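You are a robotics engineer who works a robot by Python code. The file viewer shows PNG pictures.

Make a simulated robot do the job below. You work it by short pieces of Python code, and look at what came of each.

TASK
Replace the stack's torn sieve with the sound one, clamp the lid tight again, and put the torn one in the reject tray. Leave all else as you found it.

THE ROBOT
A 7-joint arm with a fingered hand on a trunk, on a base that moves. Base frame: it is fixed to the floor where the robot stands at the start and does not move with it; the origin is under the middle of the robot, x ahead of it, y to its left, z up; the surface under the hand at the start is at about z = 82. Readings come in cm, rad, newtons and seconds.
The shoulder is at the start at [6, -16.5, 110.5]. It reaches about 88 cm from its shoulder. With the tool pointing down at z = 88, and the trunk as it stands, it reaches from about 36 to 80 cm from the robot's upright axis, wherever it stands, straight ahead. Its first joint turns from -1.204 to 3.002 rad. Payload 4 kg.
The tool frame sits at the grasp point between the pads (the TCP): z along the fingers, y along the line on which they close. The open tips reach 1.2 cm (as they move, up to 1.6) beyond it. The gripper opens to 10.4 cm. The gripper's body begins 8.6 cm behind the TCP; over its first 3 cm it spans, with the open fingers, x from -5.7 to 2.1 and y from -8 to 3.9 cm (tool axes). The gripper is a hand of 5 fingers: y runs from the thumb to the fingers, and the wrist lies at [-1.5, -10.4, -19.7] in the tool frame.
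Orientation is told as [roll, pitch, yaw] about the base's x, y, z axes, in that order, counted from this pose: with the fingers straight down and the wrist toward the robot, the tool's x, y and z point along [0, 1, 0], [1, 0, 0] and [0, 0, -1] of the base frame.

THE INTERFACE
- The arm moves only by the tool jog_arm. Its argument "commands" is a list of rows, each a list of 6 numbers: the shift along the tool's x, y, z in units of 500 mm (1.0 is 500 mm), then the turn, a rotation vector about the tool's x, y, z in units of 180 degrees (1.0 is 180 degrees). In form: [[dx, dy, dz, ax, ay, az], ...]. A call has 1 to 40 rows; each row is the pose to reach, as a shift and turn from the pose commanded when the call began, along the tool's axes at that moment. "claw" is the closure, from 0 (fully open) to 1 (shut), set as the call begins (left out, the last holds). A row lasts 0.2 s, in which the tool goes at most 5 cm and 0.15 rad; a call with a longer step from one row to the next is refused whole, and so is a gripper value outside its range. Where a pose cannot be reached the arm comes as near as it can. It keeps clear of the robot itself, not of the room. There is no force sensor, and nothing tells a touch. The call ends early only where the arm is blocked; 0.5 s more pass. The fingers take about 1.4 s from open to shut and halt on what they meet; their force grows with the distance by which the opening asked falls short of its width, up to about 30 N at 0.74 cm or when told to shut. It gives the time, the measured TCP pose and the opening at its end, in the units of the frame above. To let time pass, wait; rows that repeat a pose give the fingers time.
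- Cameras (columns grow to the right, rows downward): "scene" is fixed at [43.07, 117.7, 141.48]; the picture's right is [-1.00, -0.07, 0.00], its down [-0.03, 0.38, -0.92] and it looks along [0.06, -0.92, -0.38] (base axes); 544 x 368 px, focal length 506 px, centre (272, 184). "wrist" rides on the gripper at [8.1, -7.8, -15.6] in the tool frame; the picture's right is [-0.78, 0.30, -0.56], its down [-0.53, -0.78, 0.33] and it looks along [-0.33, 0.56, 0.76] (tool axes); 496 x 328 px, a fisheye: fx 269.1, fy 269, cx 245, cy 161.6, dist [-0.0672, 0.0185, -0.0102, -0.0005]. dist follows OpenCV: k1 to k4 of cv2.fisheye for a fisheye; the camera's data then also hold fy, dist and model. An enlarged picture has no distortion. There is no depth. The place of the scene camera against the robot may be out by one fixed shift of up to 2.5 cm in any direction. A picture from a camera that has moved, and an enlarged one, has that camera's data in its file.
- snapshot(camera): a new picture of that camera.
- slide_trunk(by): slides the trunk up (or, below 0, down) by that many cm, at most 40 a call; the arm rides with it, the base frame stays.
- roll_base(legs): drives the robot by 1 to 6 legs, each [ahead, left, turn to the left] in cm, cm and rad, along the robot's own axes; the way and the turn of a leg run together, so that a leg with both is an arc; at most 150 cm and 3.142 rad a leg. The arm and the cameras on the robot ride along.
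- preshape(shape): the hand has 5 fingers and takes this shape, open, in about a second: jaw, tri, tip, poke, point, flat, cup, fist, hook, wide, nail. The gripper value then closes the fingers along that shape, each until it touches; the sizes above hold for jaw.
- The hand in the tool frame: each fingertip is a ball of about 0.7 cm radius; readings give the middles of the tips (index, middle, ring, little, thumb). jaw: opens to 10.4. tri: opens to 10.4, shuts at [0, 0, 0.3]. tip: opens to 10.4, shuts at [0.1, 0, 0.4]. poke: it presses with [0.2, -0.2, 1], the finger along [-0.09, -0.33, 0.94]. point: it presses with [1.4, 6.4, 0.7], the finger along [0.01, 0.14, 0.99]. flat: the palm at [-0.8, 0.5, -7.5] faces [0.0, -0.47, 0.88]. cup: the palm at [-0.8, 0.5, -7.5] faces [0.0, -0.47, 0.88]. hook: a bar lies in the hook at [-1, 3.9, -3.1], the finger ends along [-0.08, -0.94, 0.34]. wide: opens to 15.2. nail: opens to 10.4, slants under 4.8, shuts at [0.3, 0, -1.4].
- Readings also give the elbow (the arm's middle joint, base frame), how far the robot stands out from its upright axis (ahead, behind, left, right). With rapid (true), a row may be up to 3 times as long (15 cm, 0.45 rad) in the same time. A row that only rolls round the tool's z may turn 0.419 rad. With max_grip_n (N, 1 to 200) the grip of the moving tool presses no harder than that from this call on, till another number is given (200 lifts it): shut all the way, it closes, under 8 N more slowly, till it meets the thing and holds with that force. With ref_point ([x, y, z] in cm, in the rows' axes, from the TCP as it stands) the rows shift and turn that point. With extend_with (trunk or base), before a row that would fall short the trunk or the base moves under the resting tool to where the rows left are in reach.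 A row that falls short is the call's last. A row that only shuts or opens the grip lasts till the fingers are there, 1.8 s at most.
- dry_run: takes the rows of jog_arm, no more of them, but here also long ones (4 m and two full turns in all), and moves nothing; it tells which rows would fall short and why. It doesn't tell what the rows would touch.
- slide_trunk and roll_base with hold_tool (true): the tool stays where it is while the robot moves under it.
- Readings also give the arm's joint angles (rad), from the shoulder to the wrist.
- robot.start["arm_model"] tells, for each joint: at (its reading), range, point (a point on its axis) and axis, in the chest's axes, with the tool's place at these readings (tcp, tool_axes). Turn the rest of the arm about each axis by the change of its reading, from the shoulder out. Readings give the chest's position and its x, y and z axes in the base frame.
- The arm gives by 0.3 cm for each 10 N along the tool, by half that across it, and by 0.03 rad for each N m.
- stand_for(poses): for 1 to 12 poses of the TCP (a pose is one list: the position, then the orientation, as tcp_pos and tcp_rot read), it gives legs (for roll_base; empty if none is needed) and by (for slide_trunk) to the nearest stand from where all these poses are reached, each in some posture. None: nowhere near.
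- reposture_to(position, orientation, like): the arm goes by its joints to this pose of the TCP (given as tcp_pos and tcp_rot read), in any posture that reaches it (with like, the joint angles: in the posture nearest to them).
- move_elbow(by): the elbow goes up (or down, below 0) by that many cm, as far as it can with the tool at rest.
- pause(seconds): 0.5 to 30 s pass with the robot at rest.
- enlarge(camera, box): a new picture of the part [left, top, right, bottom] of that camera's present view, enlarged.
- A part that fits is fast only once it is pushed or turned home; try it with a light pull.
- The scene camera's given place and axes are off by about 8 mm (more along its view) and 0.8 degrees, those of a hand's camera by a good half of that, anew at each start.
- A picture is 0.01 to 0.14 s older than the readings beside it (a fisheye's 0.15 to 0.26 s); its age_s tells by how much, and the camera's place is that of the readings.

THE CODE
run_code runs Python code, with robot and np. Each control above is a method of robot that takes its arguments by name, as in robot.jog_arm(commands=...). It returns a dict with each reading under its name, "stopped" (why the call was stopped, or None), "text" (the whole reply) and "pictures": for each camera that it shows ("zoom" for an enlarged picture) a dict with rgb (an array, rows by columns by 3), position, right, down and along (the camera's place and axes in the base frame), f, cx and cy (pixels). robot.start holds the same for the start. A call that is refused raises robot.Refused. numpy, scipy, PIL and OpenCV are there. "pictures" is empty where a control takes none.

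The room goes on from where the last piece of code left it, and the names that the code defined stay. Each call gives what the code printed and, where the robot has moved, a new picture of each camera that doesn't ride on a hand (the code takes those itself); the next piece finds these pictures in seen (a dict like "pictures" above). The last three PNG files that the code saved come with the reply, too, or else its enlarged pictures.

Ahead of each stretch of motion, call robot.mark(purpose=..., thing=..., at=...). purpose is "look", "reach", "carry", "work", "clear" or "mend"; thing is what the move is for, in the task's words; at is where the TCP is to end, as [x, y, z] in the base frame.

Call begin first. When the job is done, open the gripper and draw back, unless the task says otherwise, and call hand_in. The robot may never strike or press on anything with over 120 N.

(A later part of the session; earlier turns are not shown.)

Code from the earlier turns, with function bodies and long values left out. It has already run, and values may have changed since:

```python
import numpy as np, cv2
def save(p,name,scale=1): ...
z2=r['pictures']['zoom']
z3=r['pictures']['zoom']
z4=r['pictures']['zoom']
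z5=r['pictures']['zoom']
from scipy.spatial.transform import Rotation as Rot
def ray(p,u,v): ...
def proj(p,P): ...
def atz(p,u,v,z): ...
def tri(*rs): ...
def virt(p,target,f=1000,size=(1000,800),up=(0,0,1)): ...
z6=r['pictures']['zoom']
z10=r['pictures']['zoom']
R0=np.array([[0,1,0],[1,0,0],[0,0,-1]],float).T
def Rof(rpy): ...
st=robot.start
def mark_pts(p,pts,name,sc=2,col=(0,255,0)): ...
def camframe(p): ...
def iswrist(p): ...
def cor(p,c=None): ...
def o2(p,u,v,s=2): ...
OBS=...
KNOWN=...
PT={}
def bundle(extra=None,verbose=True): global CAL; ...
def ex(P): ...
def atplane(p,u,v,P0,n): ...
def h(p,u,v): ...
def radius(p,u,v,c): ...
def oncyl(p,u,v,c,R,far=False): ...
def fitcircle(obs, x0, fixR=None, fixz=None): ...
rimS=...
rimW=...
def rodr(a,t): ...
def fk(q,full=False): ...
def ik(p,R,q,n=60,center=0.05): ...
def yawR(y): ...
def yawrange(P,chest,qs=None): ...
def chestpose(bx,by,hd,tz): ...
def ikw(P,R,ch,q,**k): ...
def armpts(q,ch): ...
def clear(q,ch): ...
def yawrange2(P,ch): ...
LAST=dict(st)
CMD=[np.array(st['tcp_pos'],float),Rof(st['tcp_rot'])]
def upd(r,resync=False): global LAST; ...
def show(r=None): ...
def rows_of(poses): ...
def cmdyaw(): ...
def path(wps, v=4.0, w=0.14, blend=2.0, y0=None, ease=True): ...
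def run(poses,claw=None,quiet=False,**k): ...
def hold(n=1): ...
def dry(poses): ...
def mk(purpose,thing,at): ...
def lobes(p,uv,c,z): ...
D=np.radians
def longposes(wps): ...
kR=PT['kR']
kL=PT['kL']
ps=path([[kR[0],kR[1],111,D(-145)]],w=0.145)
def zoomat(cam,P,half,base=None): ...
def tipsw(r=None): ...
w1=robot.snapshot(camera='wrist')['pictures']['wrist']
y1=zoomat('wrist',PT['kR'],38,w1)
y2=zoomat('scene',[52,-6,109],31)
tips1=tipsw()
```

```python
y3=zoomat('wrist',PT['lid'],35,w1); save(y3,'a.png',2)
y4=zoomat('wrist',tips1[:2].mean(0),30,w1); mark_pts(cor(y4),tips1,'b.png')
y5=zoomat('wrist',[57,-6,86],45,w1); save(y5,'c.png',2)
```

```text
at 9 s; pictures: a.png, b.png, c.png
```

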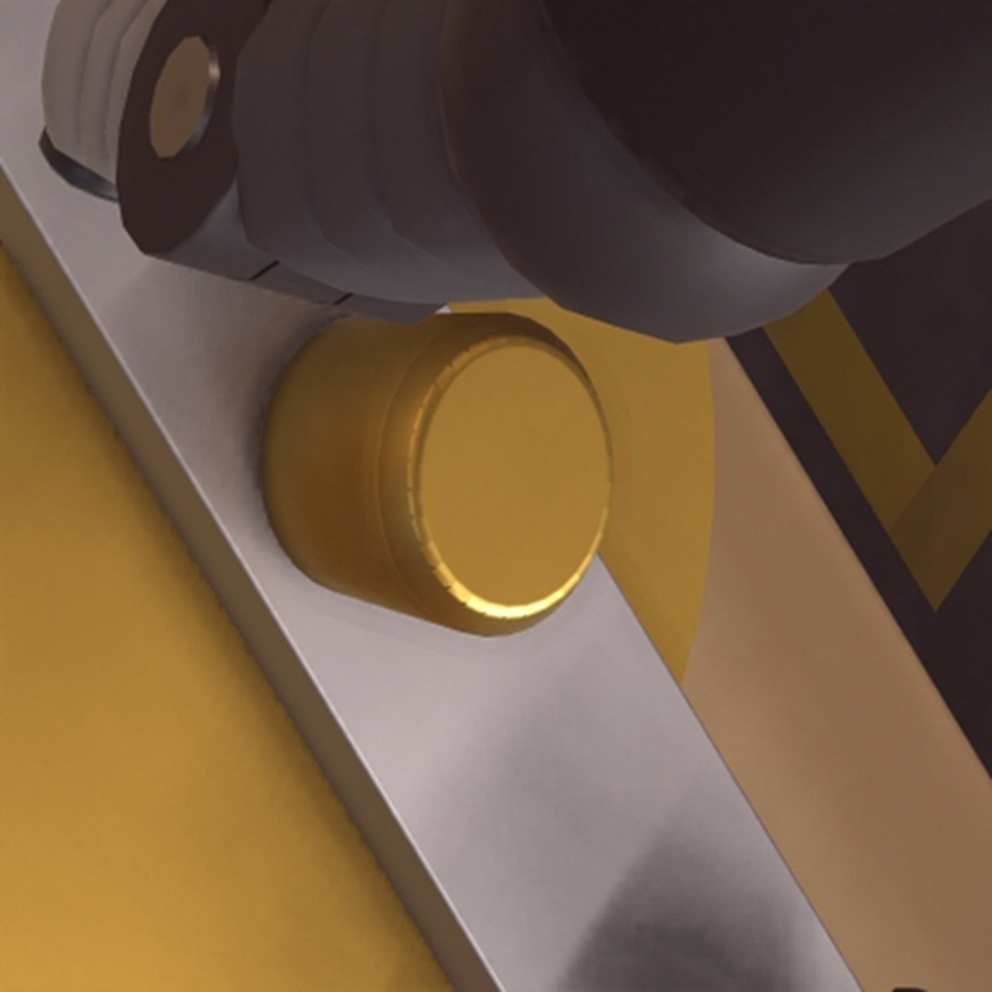

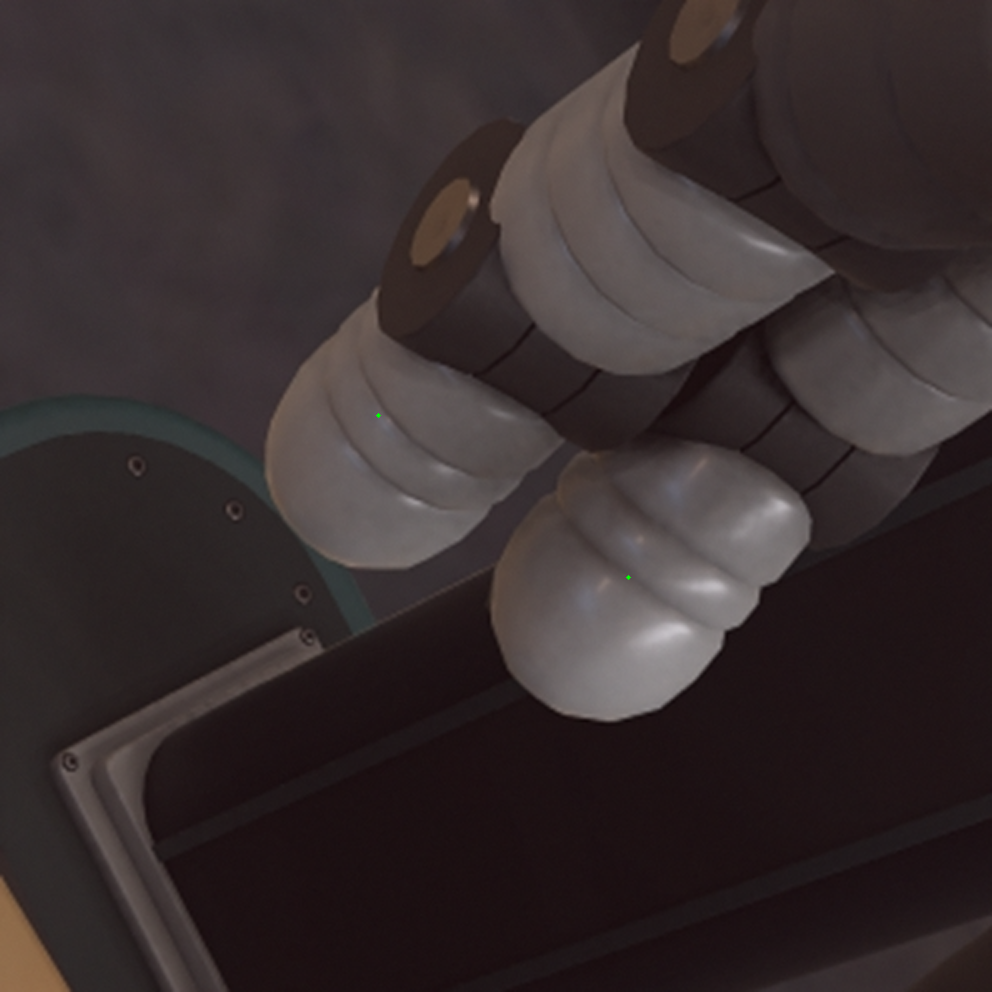

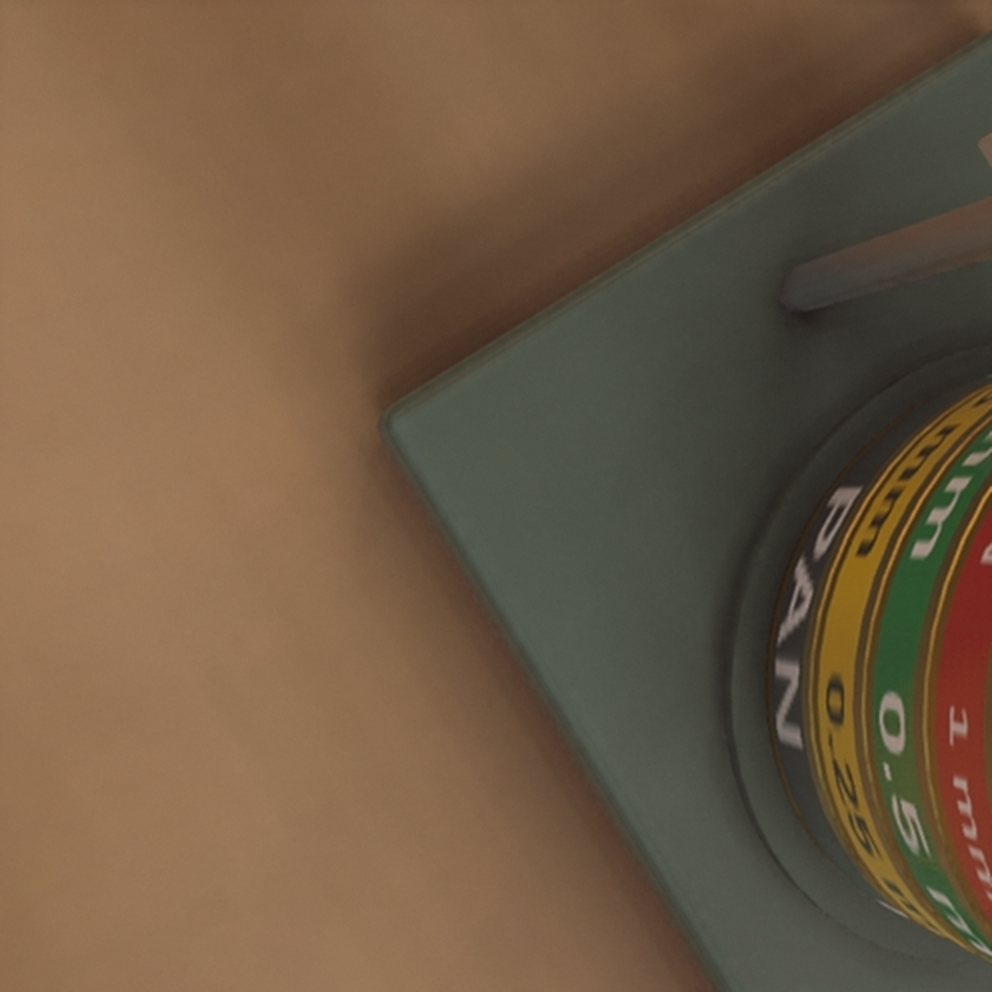

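```python
OBS['kR'].append(o2(y1,548,508,6)); OBS['lid'].append(o2(y3,513,477,3)); OBS['bR2'].append(o2(y1,137,498,2))
OBS['base1'].append(o2(y1,165,313,8)); OBS['base2'].append(o2(y5,388,418,6))
KNOWN+= [(tips1[0],o2(y4,385,450,12)),(tips1[1],o2(y4,611,600,10)),(tips1[4],o2(y2,366,304,3)),(tips1[1],o2(y2,712,271,3)),(tips1[0],o2(y2,669,255,3))]
bundle(ex)
print(lobes(y1,[(520,250),(730,378),(753,650),(570,802),(330,680),(312,395)],PT['kR'],105.2))
```

```text
kR [ 52.43  -6.08 105.45] [0.06 0.07 0.1 ] [0.03, 0.03, 0.04]
kL [ 51.25  10.88 105.47] [0.13 0.16 0.1 ] [0.1, 0.1]
lid [ 51.83   2.4  105.09] [0.08 0.1  0.08] [0.02, 0.01, 0.01]
bR1 [ 51.02  -7.88 102.64] [0.06 0.07 0.09] [0.0, 0.0]
bR2 [ 54.16  -7.59 102.64] [0.05 0.05 0.09] [0.03, 0.02, 0.03]
bL1 [ 49.48  12.38 102.64] [0.13 0.15 0.09] [0.03, 0.03]
tabc [93.61 43.78 81.7 ] [0.38 0.42 0.34] [0.13, 0.13]
base1 [45.31 -8.95 84.33] [0.11 0.11 0.22] [0.04, 0.08, 0.08]
base2 [59.96 -7.8  84.34] [0.1  0.11 0.23] [0.02, 0.02, 0.03]
tr1 [67.82 38.32 84.52] [0.25 0.32 0.23] [0.15, 0.15]
tr2 [53.26 36.68 84.51] [0.25 0.29 0.23] [0.15, 0.15]
tr3 [69.45 23.1  84.55] [0.22 0.27 0.24] [0.03, 0.03]
cal [ 0.597   1.2109  0.5133 -0.0007  0.0112  0.0018 -0.0967 -0.2425 -0.9929  0.0013 -0.0061 -0.0029] cost 11.595313284498635 102
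[(3, np.float64(2.06)), (3, np.float64(2.11)), (2, np.float64(2.14)), (7, np.float64(2.12)), (6, np.float64(2.08)), (6, np.float64(2.03))]
at 9 s; pictures: none, as the robot has not moved
```

```python
kR=PT['kR'].copy();kL=PT['kL'].copy();C=(kR+kL)[:2]/2
ZK=104.9
run(path([[kR[0],kR[1]-0.1,ZK,D(-146)]],v=3))
run(hold(1),claw=1.0)
def look(P,hw=45,hs=22,extra=()):
    global wz,sz,wf
    wf=robot.snapshot(camera='wrist')['pictures']['wrist']
    wz=zoomat('wrist',P,hw,wf); mark_pts(cor(wz),list(extra),'b.png')
    sz=zoomat('scene',P,hs); mark_pts(cor(sz),list(extra),'c.png')
look(kR,extra=[kR])
```

```text
t 10.5 stop None tcp [52.37, -6.12, 104.88] rot [0.002, -0.001, -2.545] w 6.47 | err [-0.06  0.06 -0.02] [-0.002 -0.     0.003]
   q [1.836, 0.162, -2.169, 1.201, -0.934, 1.805, 0.253] elbow [39.12, -20.25, 136.23] chest [0.44, -0.14, 128.4] base [0.27, -0.02, 0.0]
   tips [[0.97, 3.96, 0.48], [-0.88, 3.93, 0.36], [-2.46, -0.73, -5.56], [-3.62, -0.8, -6.18], [0.03, -4.01, 0.31]]
t 12.7 stop None tcp [52.37, -6.11, 104.88] rot [0.003, 0.001, -2.543] w 2.7 | err [-0.06  0.07 -0.02] [-0.002 -0.003  0.005]
   q [1.838, 0.162, -2.169, 1.203, -0.935, 1.803, 0.253] elbow [39.12, -20.25, 136.23] chest [0.45, -0.15, 128.4] base [0.27, -0.02, 0.0]
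   tips [[0.73, 2.18, 0.4], [-0.75, 2.23, 0.41], [-2.47, -0.71, -6.23], [-3.62, -0.64, -6.69], [-0.04, -2.54, 0.28]]
at 13 s; pictures: scene, b.png, c.png
```

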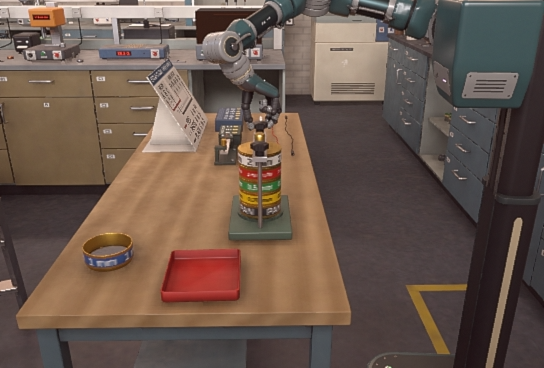

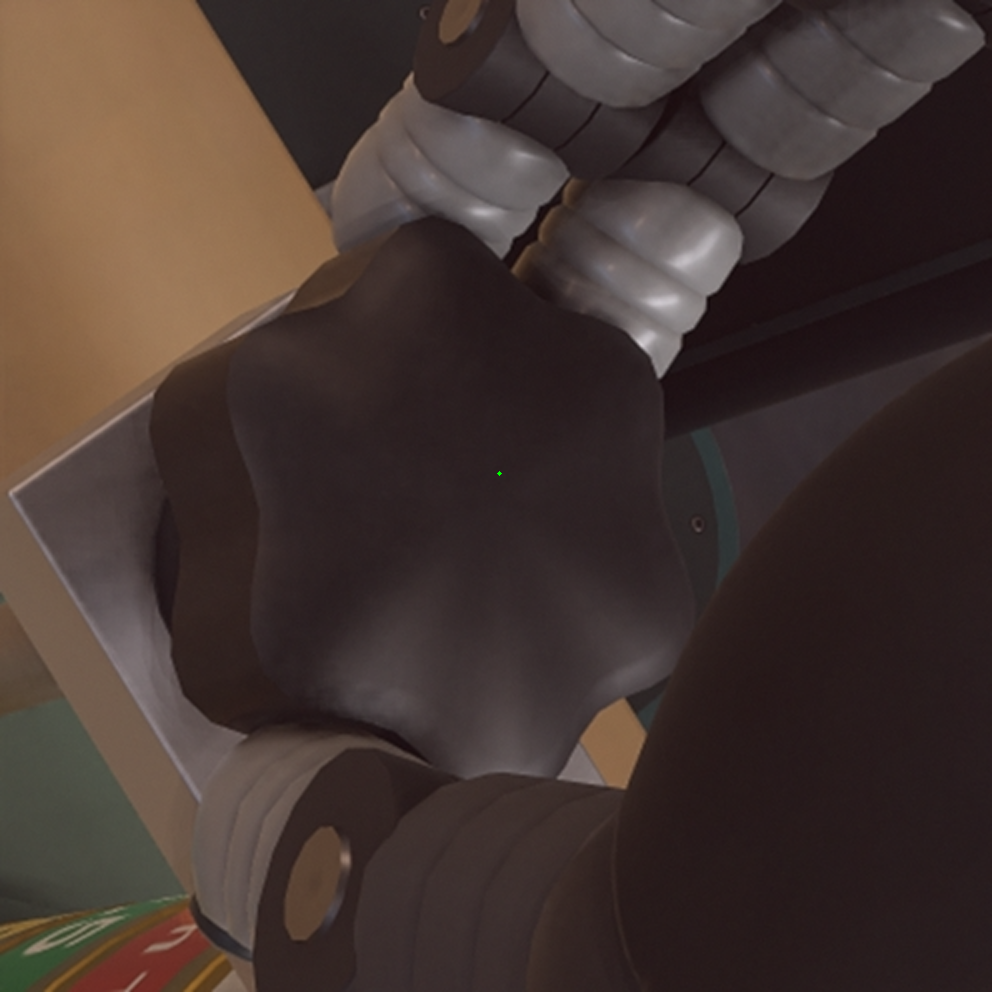

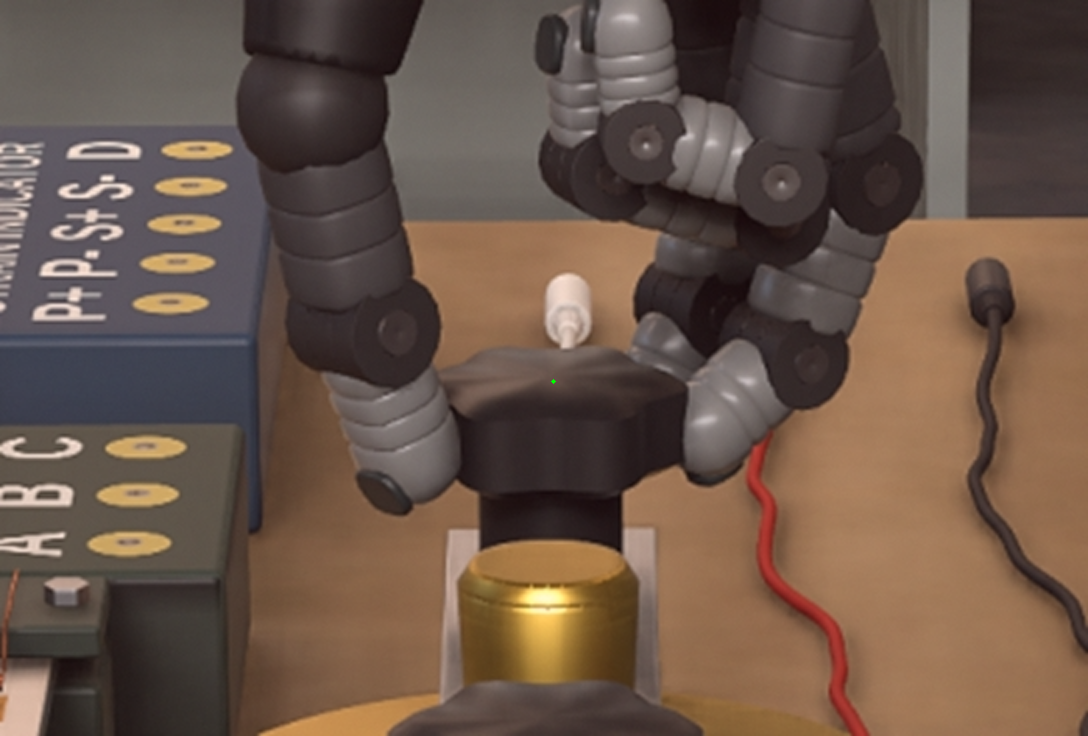

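```python
wzA,szA=wz,sz
mk('work','right clamp knob',CMD[0])
p=CMD[0].copy()
run(path([[*p,D(34)]],w=0.25))
look(kR,extra=[kR])
```

```text
t 16.0 stop None tcp [52.33, -6.05, 104.93] rot [-0.006, -0.004, 0.597] w 2.54 | err [-0.1   0.13  0.03] [-0.003 -0.007  0.004]
   q [1.974, 0.761, -2.189, 2.021, -1.993, 0.656, -2.239] elbow [30.33, -38.6, 137.7] chest [0.35, -0.36, 128.63] base [0.27, -0.02, 0.0]
   tips [[0.73, 2.18, 0.4], [-0.98, 2.19, 0.37], [-2.49, -0.49, -6.6], [-3.71, -0.52, -7.09], [-0.08, -2.53, 0.29]]
at 16 s; pictures: scene, b.png, c.png
```

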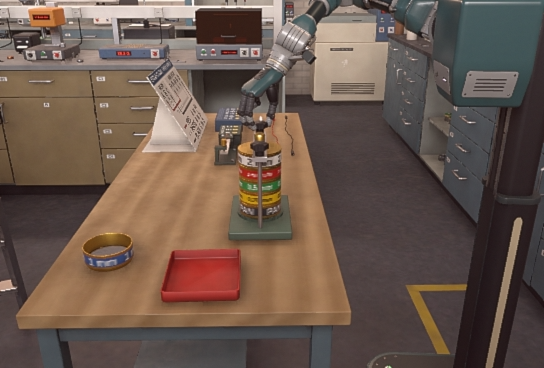

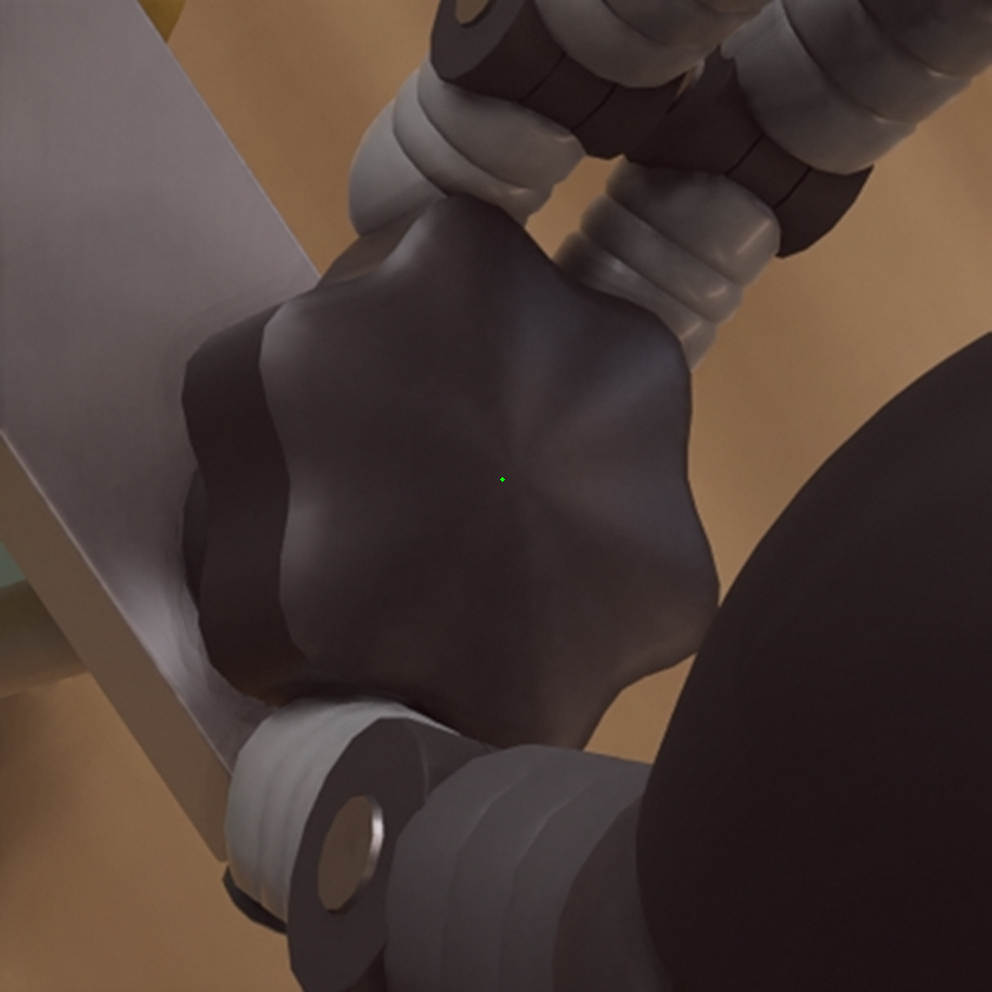

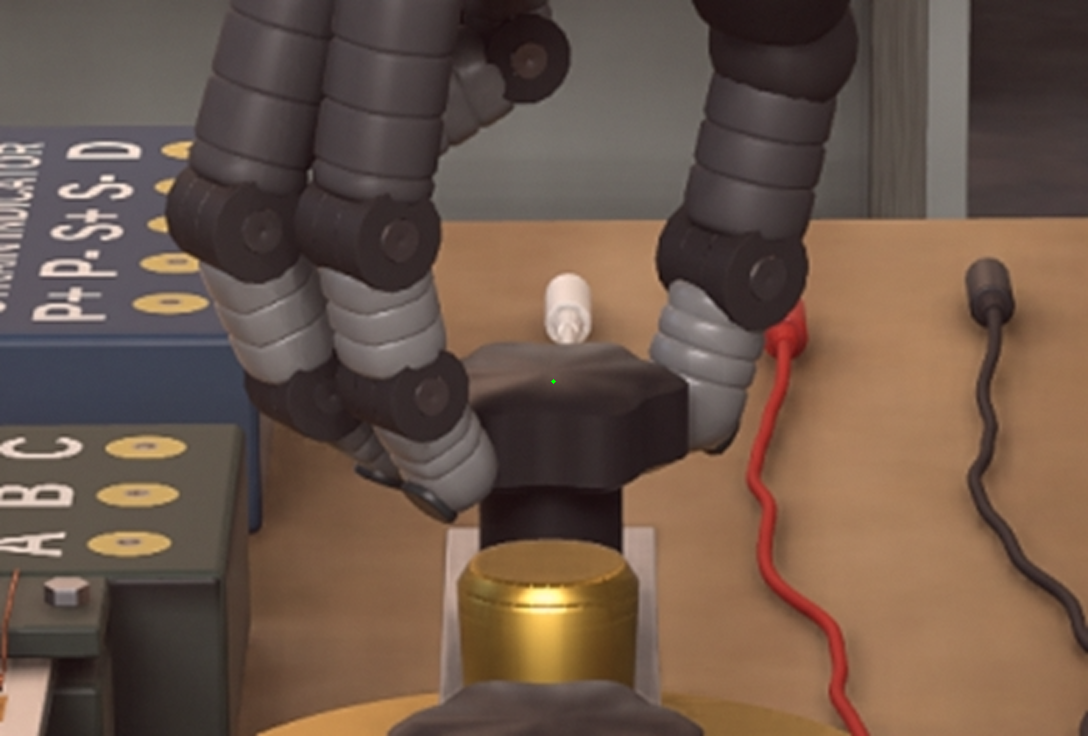

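```python
szB=sz
def stroke(k,y_from,y_to,z0,z1,pull=0,open_claw=0.42,grip=None):
    # let go, wind back, grip, turn
    p=CMD[0].copy()
    run(hold(1)+[] ,claw=open_claw,quiet=True)
    run(path([[k[0],k[1],z0,y_from]],w=0.38),quiet=True)
    run(hold(1),claw=1.0,quiet=True,**({} if grip is None else dict(max_grip_n=grip)))
    ps=path([[k[0],k[1],z1,y_to]],w=0.3)
    if pull: ps+=[(ps[-1][0]+[0,0,pull],ps[-1][1])]
    run(ps)
KR=np.array([kR[0]+0.05,kR[1]-0.1])
try:
    stroke(KR,D(-146),D(34),ZK+0.07,ZK+0.15,pull=0.3)
except robot.Refused as e: print(e); show()
look(kR,extra=[kR])
```

```text
t 25.2 stop None tcp [52.47, -6.1, 105.24] rot [-0.006, -0.002, 0.598] w 2.79 | err [-0.01  0.08 -0.11] [-0.004 -0.005  0.005]
   q [1.983, 0.763, -2.189, 2.026, -1.981, 0.661, -2.248] elbow [30.21, -38.71, 138.13] chest [0.59, -0.34, 128.5] base [0.27, -0.01, 0.0]
   tips [[0.91, 2.22, 0.38], [-0.79, 2.21, 0.35], [-2.55, -0.4, -6.6], [-3.69, -0.5, -7.13], [-0.08, -2.42, 0.24]]
at 25 s; pictures: scene, b.png, c.png
```

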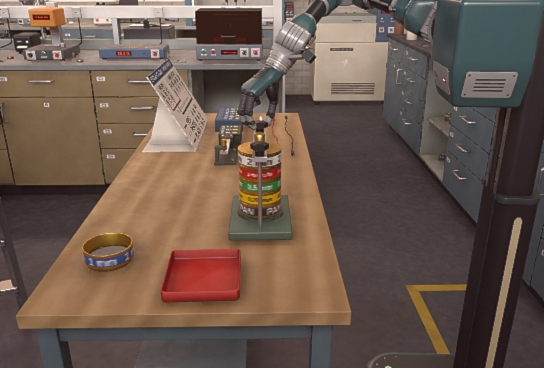

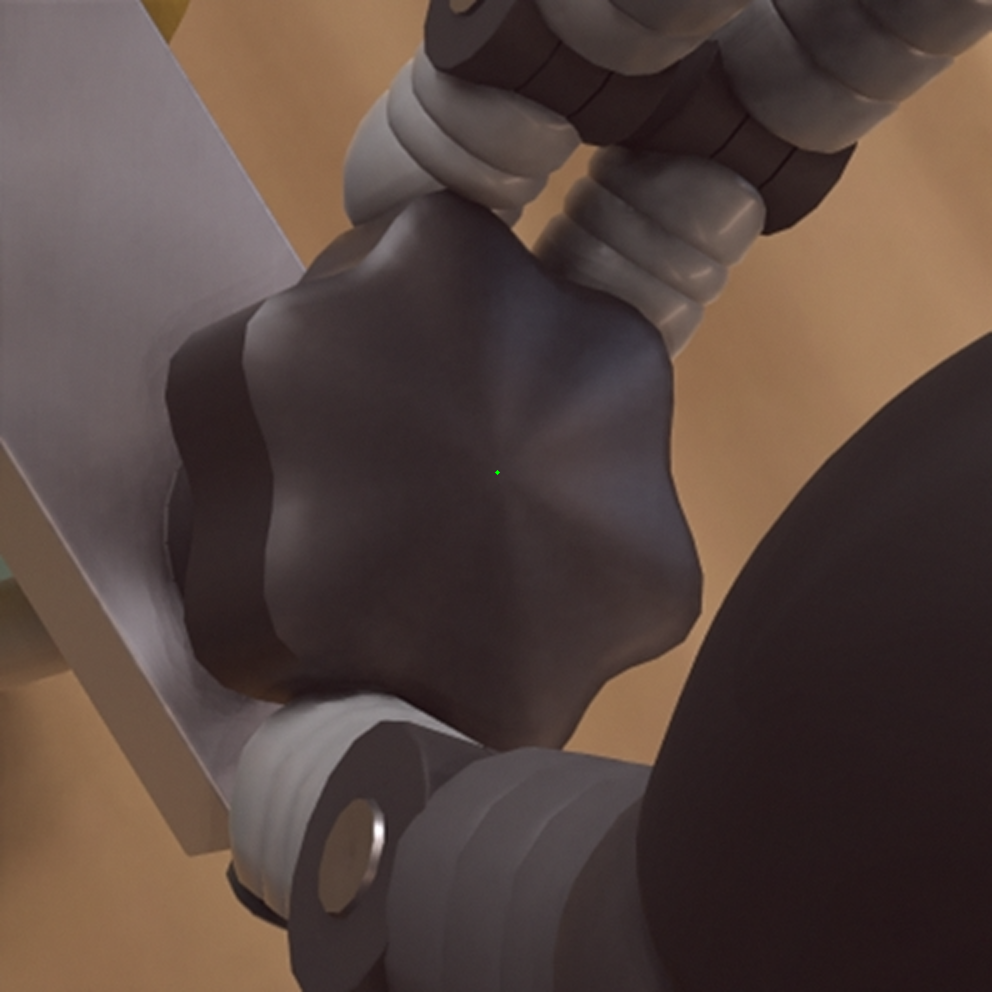

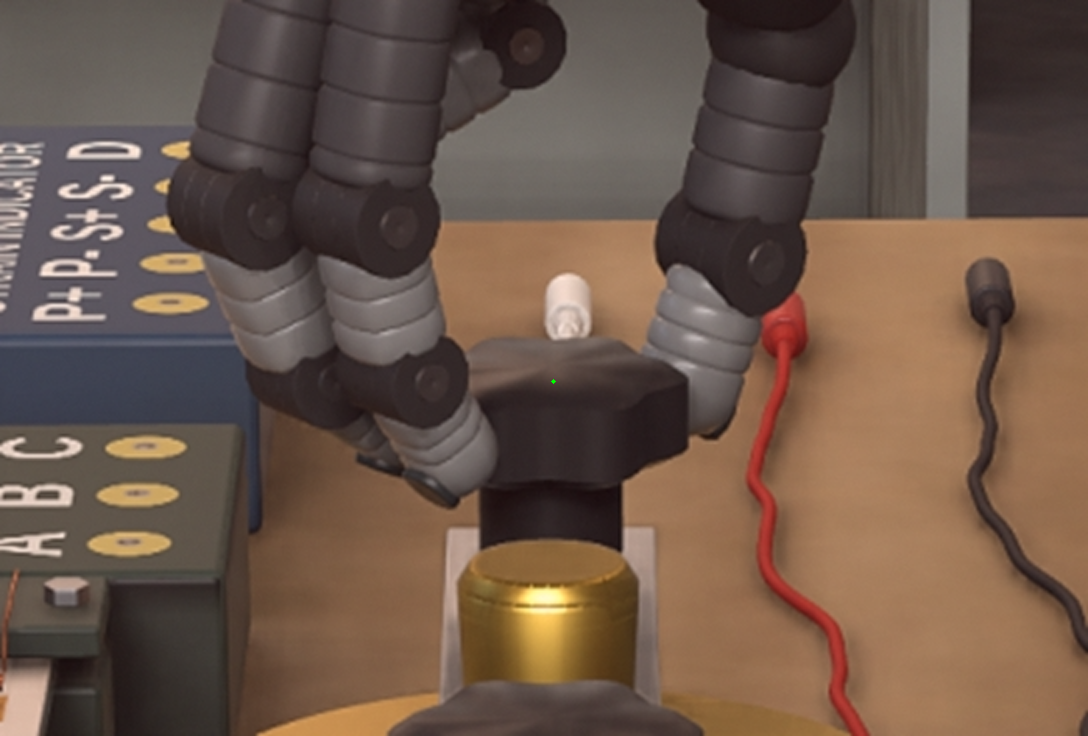

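```python
def topedge(p,c0=255,c1=270,r0=140,r1=190):
    g=p['rgb'][r0:r1,c0:c1].astype(float).mean((1,2)); d=np.diff(g); i=np.argmin(d); ww=-d[max(0,i-2):i+3]; return r0+(ww*np.arange(max(0,i-2),i+3)).sum()/ww.sum()
def rise(p): return round((topedge(szA,280,289,168)-topedge(p,280,289,150))/(szA['f']/129.0*0.96),3)
print(rise(szB),rise(sz))
stroke(KR,D(-146),D(34),ZK+0.14,ZK+0.21,pull=0.3)
look(kR,extra=[kR]); print(rise(sz))
```

```text
0.06 0.144
t 33.7 stop None tcp [52.42, -6.17, 105.23] rot [-0.004, -0.002, 0.597] w 2.8 | err [-0.06  0.01 -0.18] [-0.002 -0.004  0.004]
   q [1.981, 0.763, -2.183, 2.021, -1.974, 0.661, -2.255] elbow [30.17, -39.11, 137.69] chest [0.44, -0.39, 128.4] base [0.27, -0.02, 0.0]
   tips [[1.03, 2.19, 0.4], [-0.83, 2.27, 0.48], [-2.5, -0.4, -6.56], [-3.73, -0.47, -7.06], [0.04, -2.41, 0.29]]
0.225
at 34 s; pictures: scene, b.png, c.png
```

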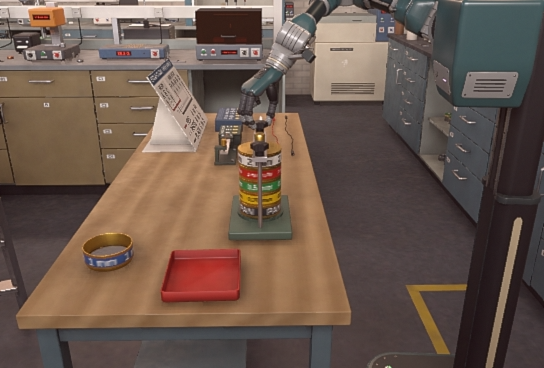

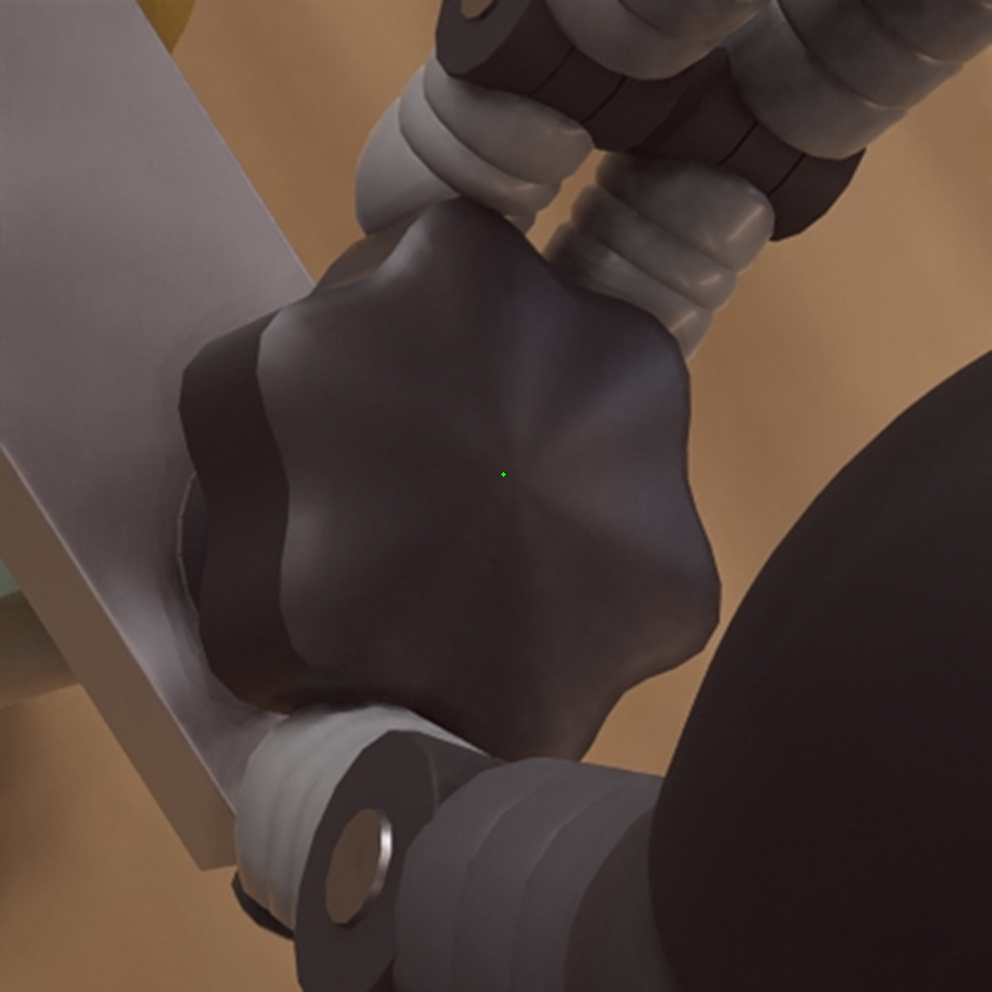

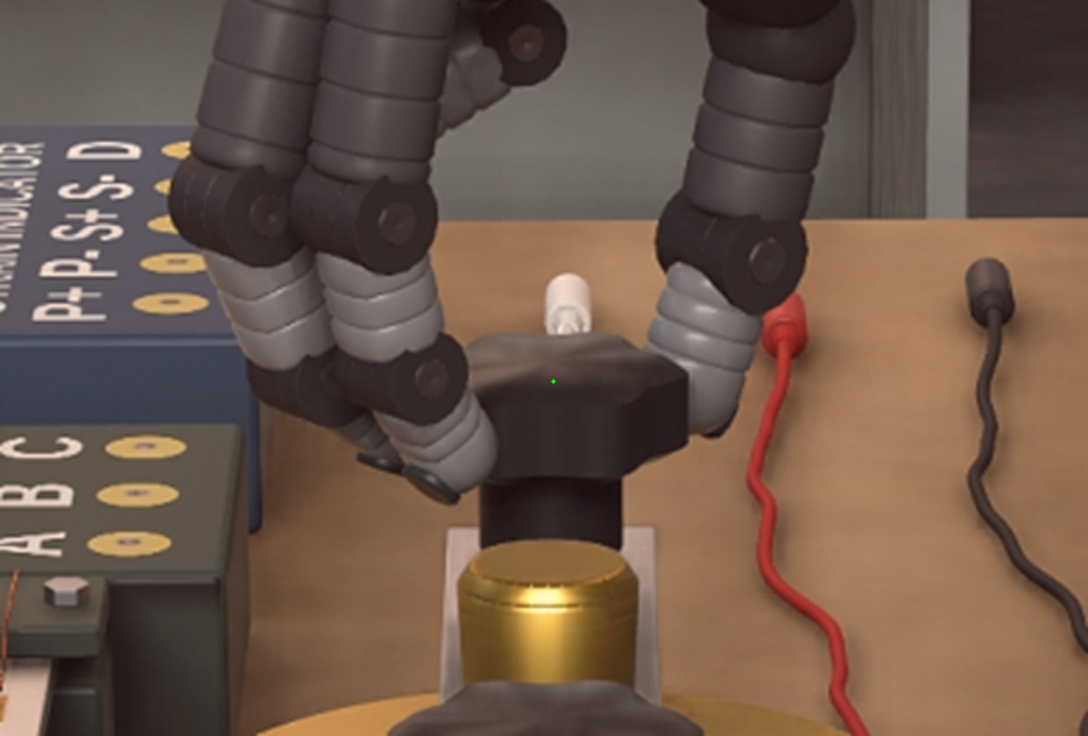

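```python
nR=3
for i in range(3):
    stroke(KR,D(-146),D(34),ZK+0.075*nR,ZK+0.075*(nR+1),pull=0.3); nR+=1
    look(kR,extra=[kR]); rs=rise(sz); print(nR,rs,0.075*nR)
    if abs(rs-0.075*nR)>0.05: break
```

```text
t 42.3 stop None tcp [52.43, -6.11, 105.33] rot [-0.004, -0.003, 0.599] w 2.68 | err [-0.05  0.07 -0.17] [-0.002 -0.005  0.006]
   q [1.974, 0.766, -2.173, 2.021, -1.969, 0.668, -2.264] elbow [30.15, -38.78, 137.59] chest [0.54, -0.33, 128.51] base [0.27, -0.02, 0.0]
   tips [[0.89, 2.16, 0.33], [-0.96, 2.11, 0.44], [-2.52, -0.57, -6.53], [-3.72, -0.54, -7.09], [0.08, -2.43, 0.31]]
4 0.286 0.3
t 51.4 stop None tcp [52.61, -6.15, 105.5] rot [-0.005, -0.002, 0.598] w 2.63 | err [ 0.13  0.03 -0.08] [-0.003 -0.004  0.005]
   q [1.984, 0.768, -2.175, 2.023, -1.962, 0.67, -2.267] elbow [29.59, -38.99, 137.49] chest [0.47, -0.38, 128.39] base [0.27, -0.01, 0.0]
   tips [[0.83, 2.23, 0.41], [-0.8, 2.18, 0.3], [-2.47, -0.46, -6.64], [-3.59, -0.53, -6.96], [0.22, -2.37, 0.36]]
5 0.357 0.375
t 60.7 stop None tcp [52.51, -6.09, 105.46] rot [0.0, 0.001, 0.59] w 2.73 | err [ 0.03  0.09 -0.19] [-0.001  0.001 -0.003]
   q [1.974, 0.768, -2.164, 2.023, -1.963, 0.679, -2.26] elbow [30.12, -38.9, 137.29] chest [0.47, -0.46, 128.33] base [0.27, -0.02, 0.0]
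   tips [[0.95, 2.12, 0.37], [-1.02, 2.18, 0.4], [-2.49, -0.43, -6.48], [-3.67, -0.57, -6.92], [0.03, -2.4, 0.29]]
6 0.433 0.44999999999999996
at 61 s; pictures: scene, b.png, c.png
```

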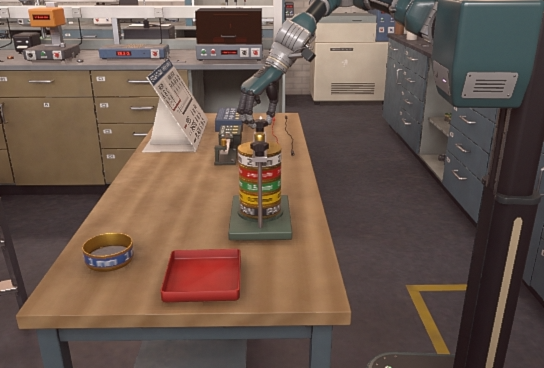

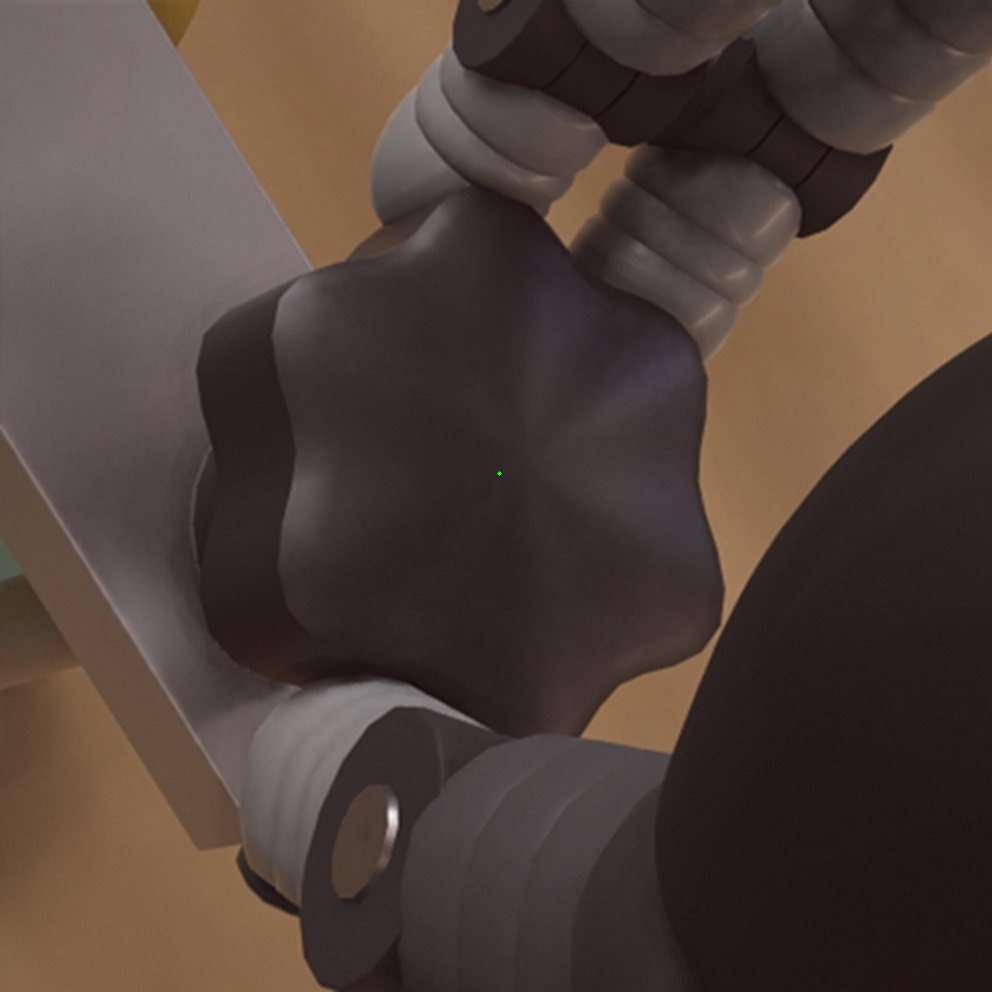

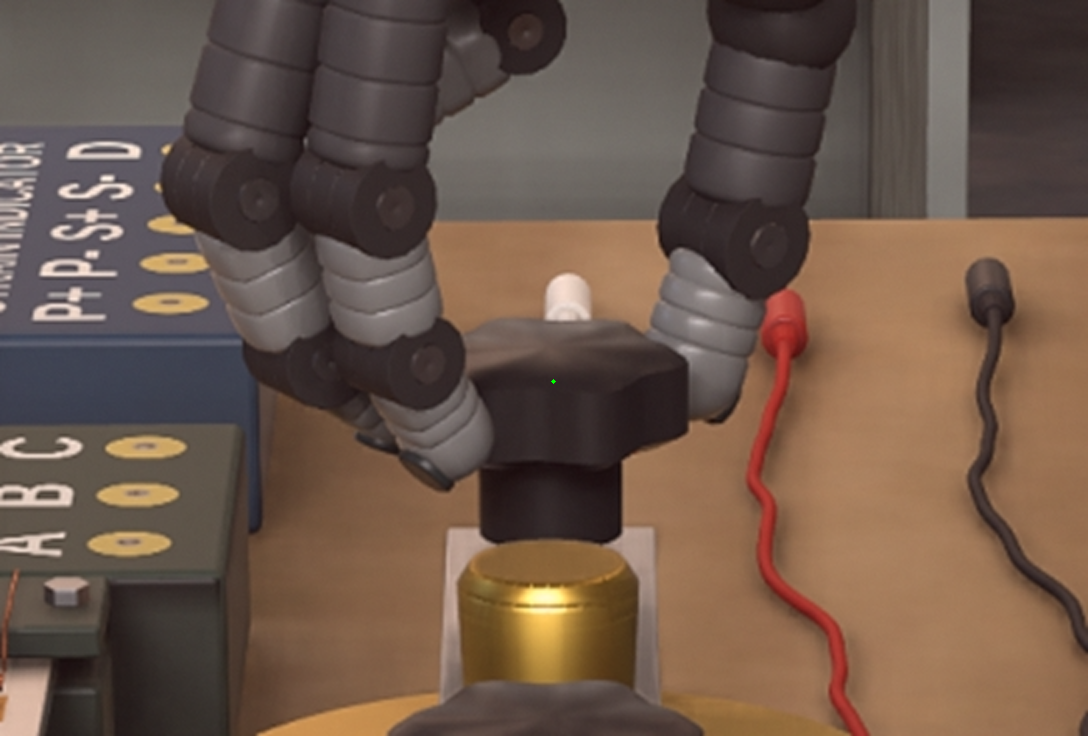

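```python
def rise(p):
    g=p['rgb'][135:185,280:289].astype(float).mean((1,2)); d=np.diff(g); i=np.argmin(d); lo=max(0,i-2); ww=-d[lo:i+3]; e=135+(ww*np.arange(lo,lo+len(ww))).sum()/ww.sum()
    return round((topedge(szA,280,289,168)-e)/(szA['f']/129.0*0.96),3)
for i in range(3):
    stroke(KR,D(-146),D(34),ZK+0.075*nR,ZK+0.075*(nR+1),pull=0.3); nR+=1
    look(kR,extra=[kR]); rs=rise(sz); print(nR,rs,0.072*nR)
    if abs(rs-0.072*nR)>0.05: break
```

```text
t 69.2 stop None tcp [52.63, -6.06, 105.59] rot [-0.008, -0.002, 0.6] w 2.68 | err [ 0.15  0.12 -0.14] [-0.005 -0.006  0.007]
   q [1.979, 0.768, -2.166, 2.025, -1.96, 0.677, -2.271] elbow [29.88, -39.05, 137.46] chest [0.58, -0.24, 128.4] base [0.27, -0.01, 0.0]
   tips [[0.82, 2.16, 0.35], [-0.83, 2.24, 0.4], [-2.51, -0.44, -6.61], [-3.75, -0.65, -7.09], [-0.11, -2.43, 0.29]]
7 0.502 0.504
t 78.0 stop None tcp [52.45, -6.07, 105.68] rot [-0.003, -0.005, 0.593] w 2.63 | err [-0.03  0.11 -0.12] [ 0.    -0.006 -0.   ]
   q [1.979, 0.77, -2.164, 2.023, -1.962, 0.681, -2.262] elbow [29.78, -38.99, 137.67] chest [0.53, -0.37, 128.3] base [0.27, -0.02, 0.0]
   tips [[0.89, 2.2, 0.44], [-0.91, 2.19, 0.41], [-2.5, -0.52, -6.54], [-3.69, -0.63, -7.11], [-0.04, -2.34, 0.35]]
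8 0.596 0.576
t 88.0 stop None tcp [52.57, -6.15, 105.83] rot [0.002, -0.004, 0.59] w 2.74 | err [ 0.09  0.03 -0.05] [ 0.004 -0.002 -0.003]
   q [1.988, 0.768, -2.168, 2.018, -1.943, 0.674, -2.272] elbow [29.61, -38.74, 137.71] chest [0.31, -0.37, 128.25] base [0.27, -0.02, 0.0]
   tips [[0.99, 2.3, 0.41], [-0.83, 2.18, 0.47], [-2.49, -0.55, -6.51], [-3.67, -0.63, -7.1], [0.34, -2.4, 0.29]]
9 0.838 0.6479999999999999
at 88 s; pictures: scene, b.png, c.png
```

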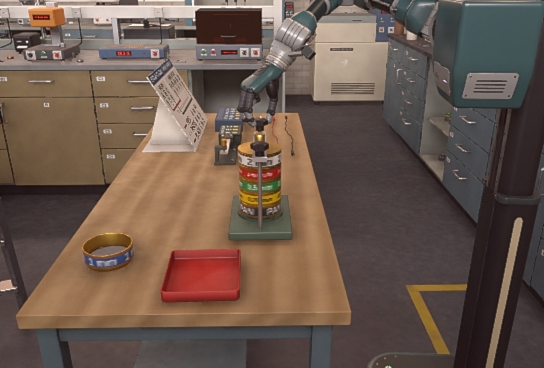

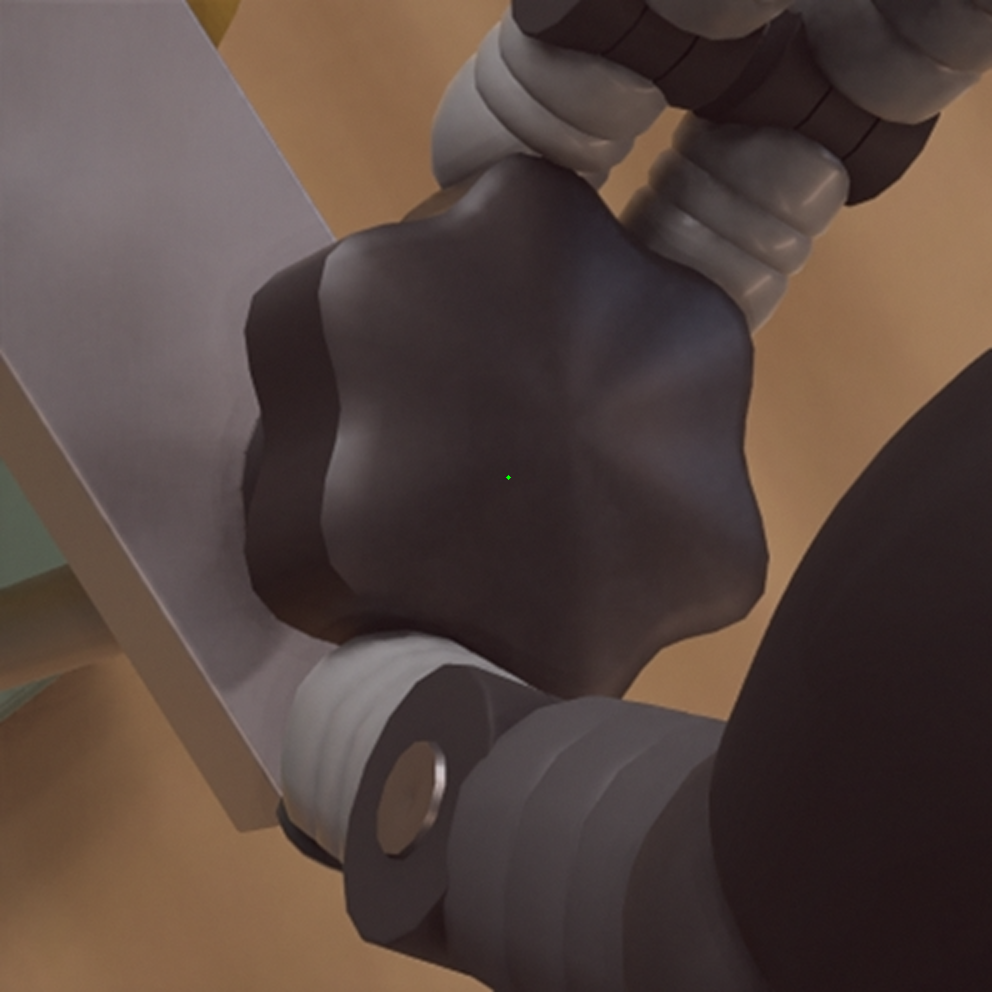

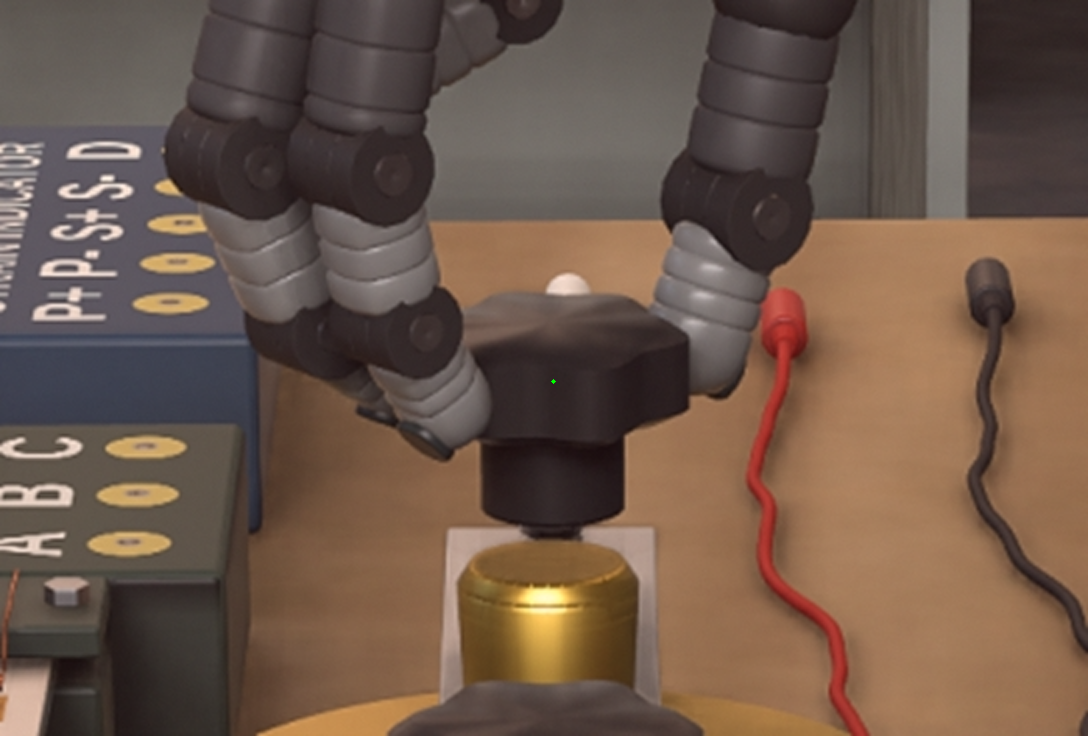

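```python
KR_free=dict(cmd=CMD[0].copy(),meas=np.array(LAST['tcp_pos']),rise=0.838); wzRfree=wz
u=(kL-kR)[:2]; L=np.linalg.norm(u); u/=L; nx=np.array([u[1],-u[0]]); YAW=np.arctan2(nx[1],nx[0]); print(L,np.degrees(YAW),C)
print([( (PT[k][:2]-C)@u,(PT[k][:2]-C)@nx) for k in('base1','base2','bR1','bR2','bL1')])
for d in (10.9,11.0):
  P0=[*(C+u*d),0]
  print([atplane(cor(z5),a/2,b/2,P0,[*u,0]).round(2) for a,b in [(540,632),(540,693)]])
SS,e=fitcircle(rimS+rimW,[82,25,86,5.2]); print(SS,e)
SS1,e=fitcircle(rimS,[82,25,86,5.2],fixR=5.22); print(SS1)
print([oncyl(z2,a,b,SS1,R) for a,b,R in [(420,468,5.22),(420,617,5.22),(420,641,4.8)]])
print('stack',radius(z3,308,385,C),radius(z3,779,385,C))
for a,b in [(430,455),(430,466),(430,487),(430,573),(430,597),(430,611),(430,630),(430,720)]: print(oncyl(z3,a,b,C,5.2))
for a,b in [(500,57),(500,77),(500,88),(500,100),(500,168),(500,186),(500,195),(500,208),(500,277),(500,295),(500,383),(500,402),(500,503)]: print(oncyl(z5,a,b,C,5.2))
```

```text
17.00142752761238 3.9938553931186567 [51.83870468  2.40347055]
[(np.float64(-10.869894868432858), np.float64(-7.303839618548253)), (np.float64(-10.743039617766676), np.float64(7.389198196579622)), (np.float64(-10.198509799420533), np.float64(-1.5366945014487854)), (np.float64(-10.13188987570279), np.float64(1.6227133902272126)), (np.float64(10.12084852219494), np.float64(-1.6594351352051169))]
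[array([50.92, 13.27, 84.33]), array([50.93, 13.27, 82.46])]
[array([50.91, 13.37, 84.38]), array([50.92, 13.37, 82.51])]
[83.3  23.34 85.9   5.22] [ 0.14  0.13  0.08  0.1   0.   -0.04 -0.09 -0.12 -0.12 -0.15 -0.13 -0.02  0.06  0.07  0.13  0.13  0.01 -0.17 -0.35 -0.16  0.14  0.11  0.15  0.1  -0.    0.  ]
[83.51 23.16 85.8   5.2 ]
[array([82.44, 28.27, 85.81]), array([82.82, 28.33, 82.64]), array([83.07, 27.94, 81.86])]
stack (-5.18, 101.79) (5.26, 101.73)
[ 53.87   7.19 101.65]
[ 53.87   7.19 101.41]
[ 53.88   7.19 100.93]
[53.91  7.17 98.95]
[53.92  7.17 98.4 ]
[53.92  7.17 98.07]
[53.93  7.17 97.63]
[53.96  7.15 95.52]
[52.36  7.58 98.73]
[52.37  7.58 98.16]
[52.37  7.58 97.84]
[52.38  7.58 97.49]
[52.4   7.57 95.51]
[52.4   7.57 94.98]
[52.4   7.57 94.71]
[52.41  7.57 94.33]
[52.43  7.57 92.27]
[52.43  7.57 91.73]
[52.46  7.57 89.06]
[52.46  7.57 88.48]
[52.49  7.56 85.34]
at 88 s; pictures: none, as the robot has not moved
```

```python
PR=np.array([43.5,-17.0])
p=CMD[0].copy()
ps=path([[p[0],p[1],109.5,D(34)],[PR[0],PR[1],108,D(34)],[PR[0],PR[1],85.3,D(34)]],v=4,blend=2.0); print(len(ps)); 
for q in ps[:6]: print(q[0].round(2))
r=dry(ps)
```

```text
12
[ 52.47  -6.18 107.73]
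[ 50.7   -8.32 109.2 ]
[ 48.35 -11.16 108.81]
[ 45.99 -14.   108.42]
[ 43.78 -16.67 107.45]
[ 43.5  -17.   103.83]
every row is in reach
fingertips at the last pose, as now bent (base frame): [[44.8, -14.9, 85.0], [45.8, -16.4, 85.0], [44.5, -19.3, 91.9], [45.1, -20.3, 92.5], [41.4, -18.0, 85.1]]
at 88 s; pictures: scene
```

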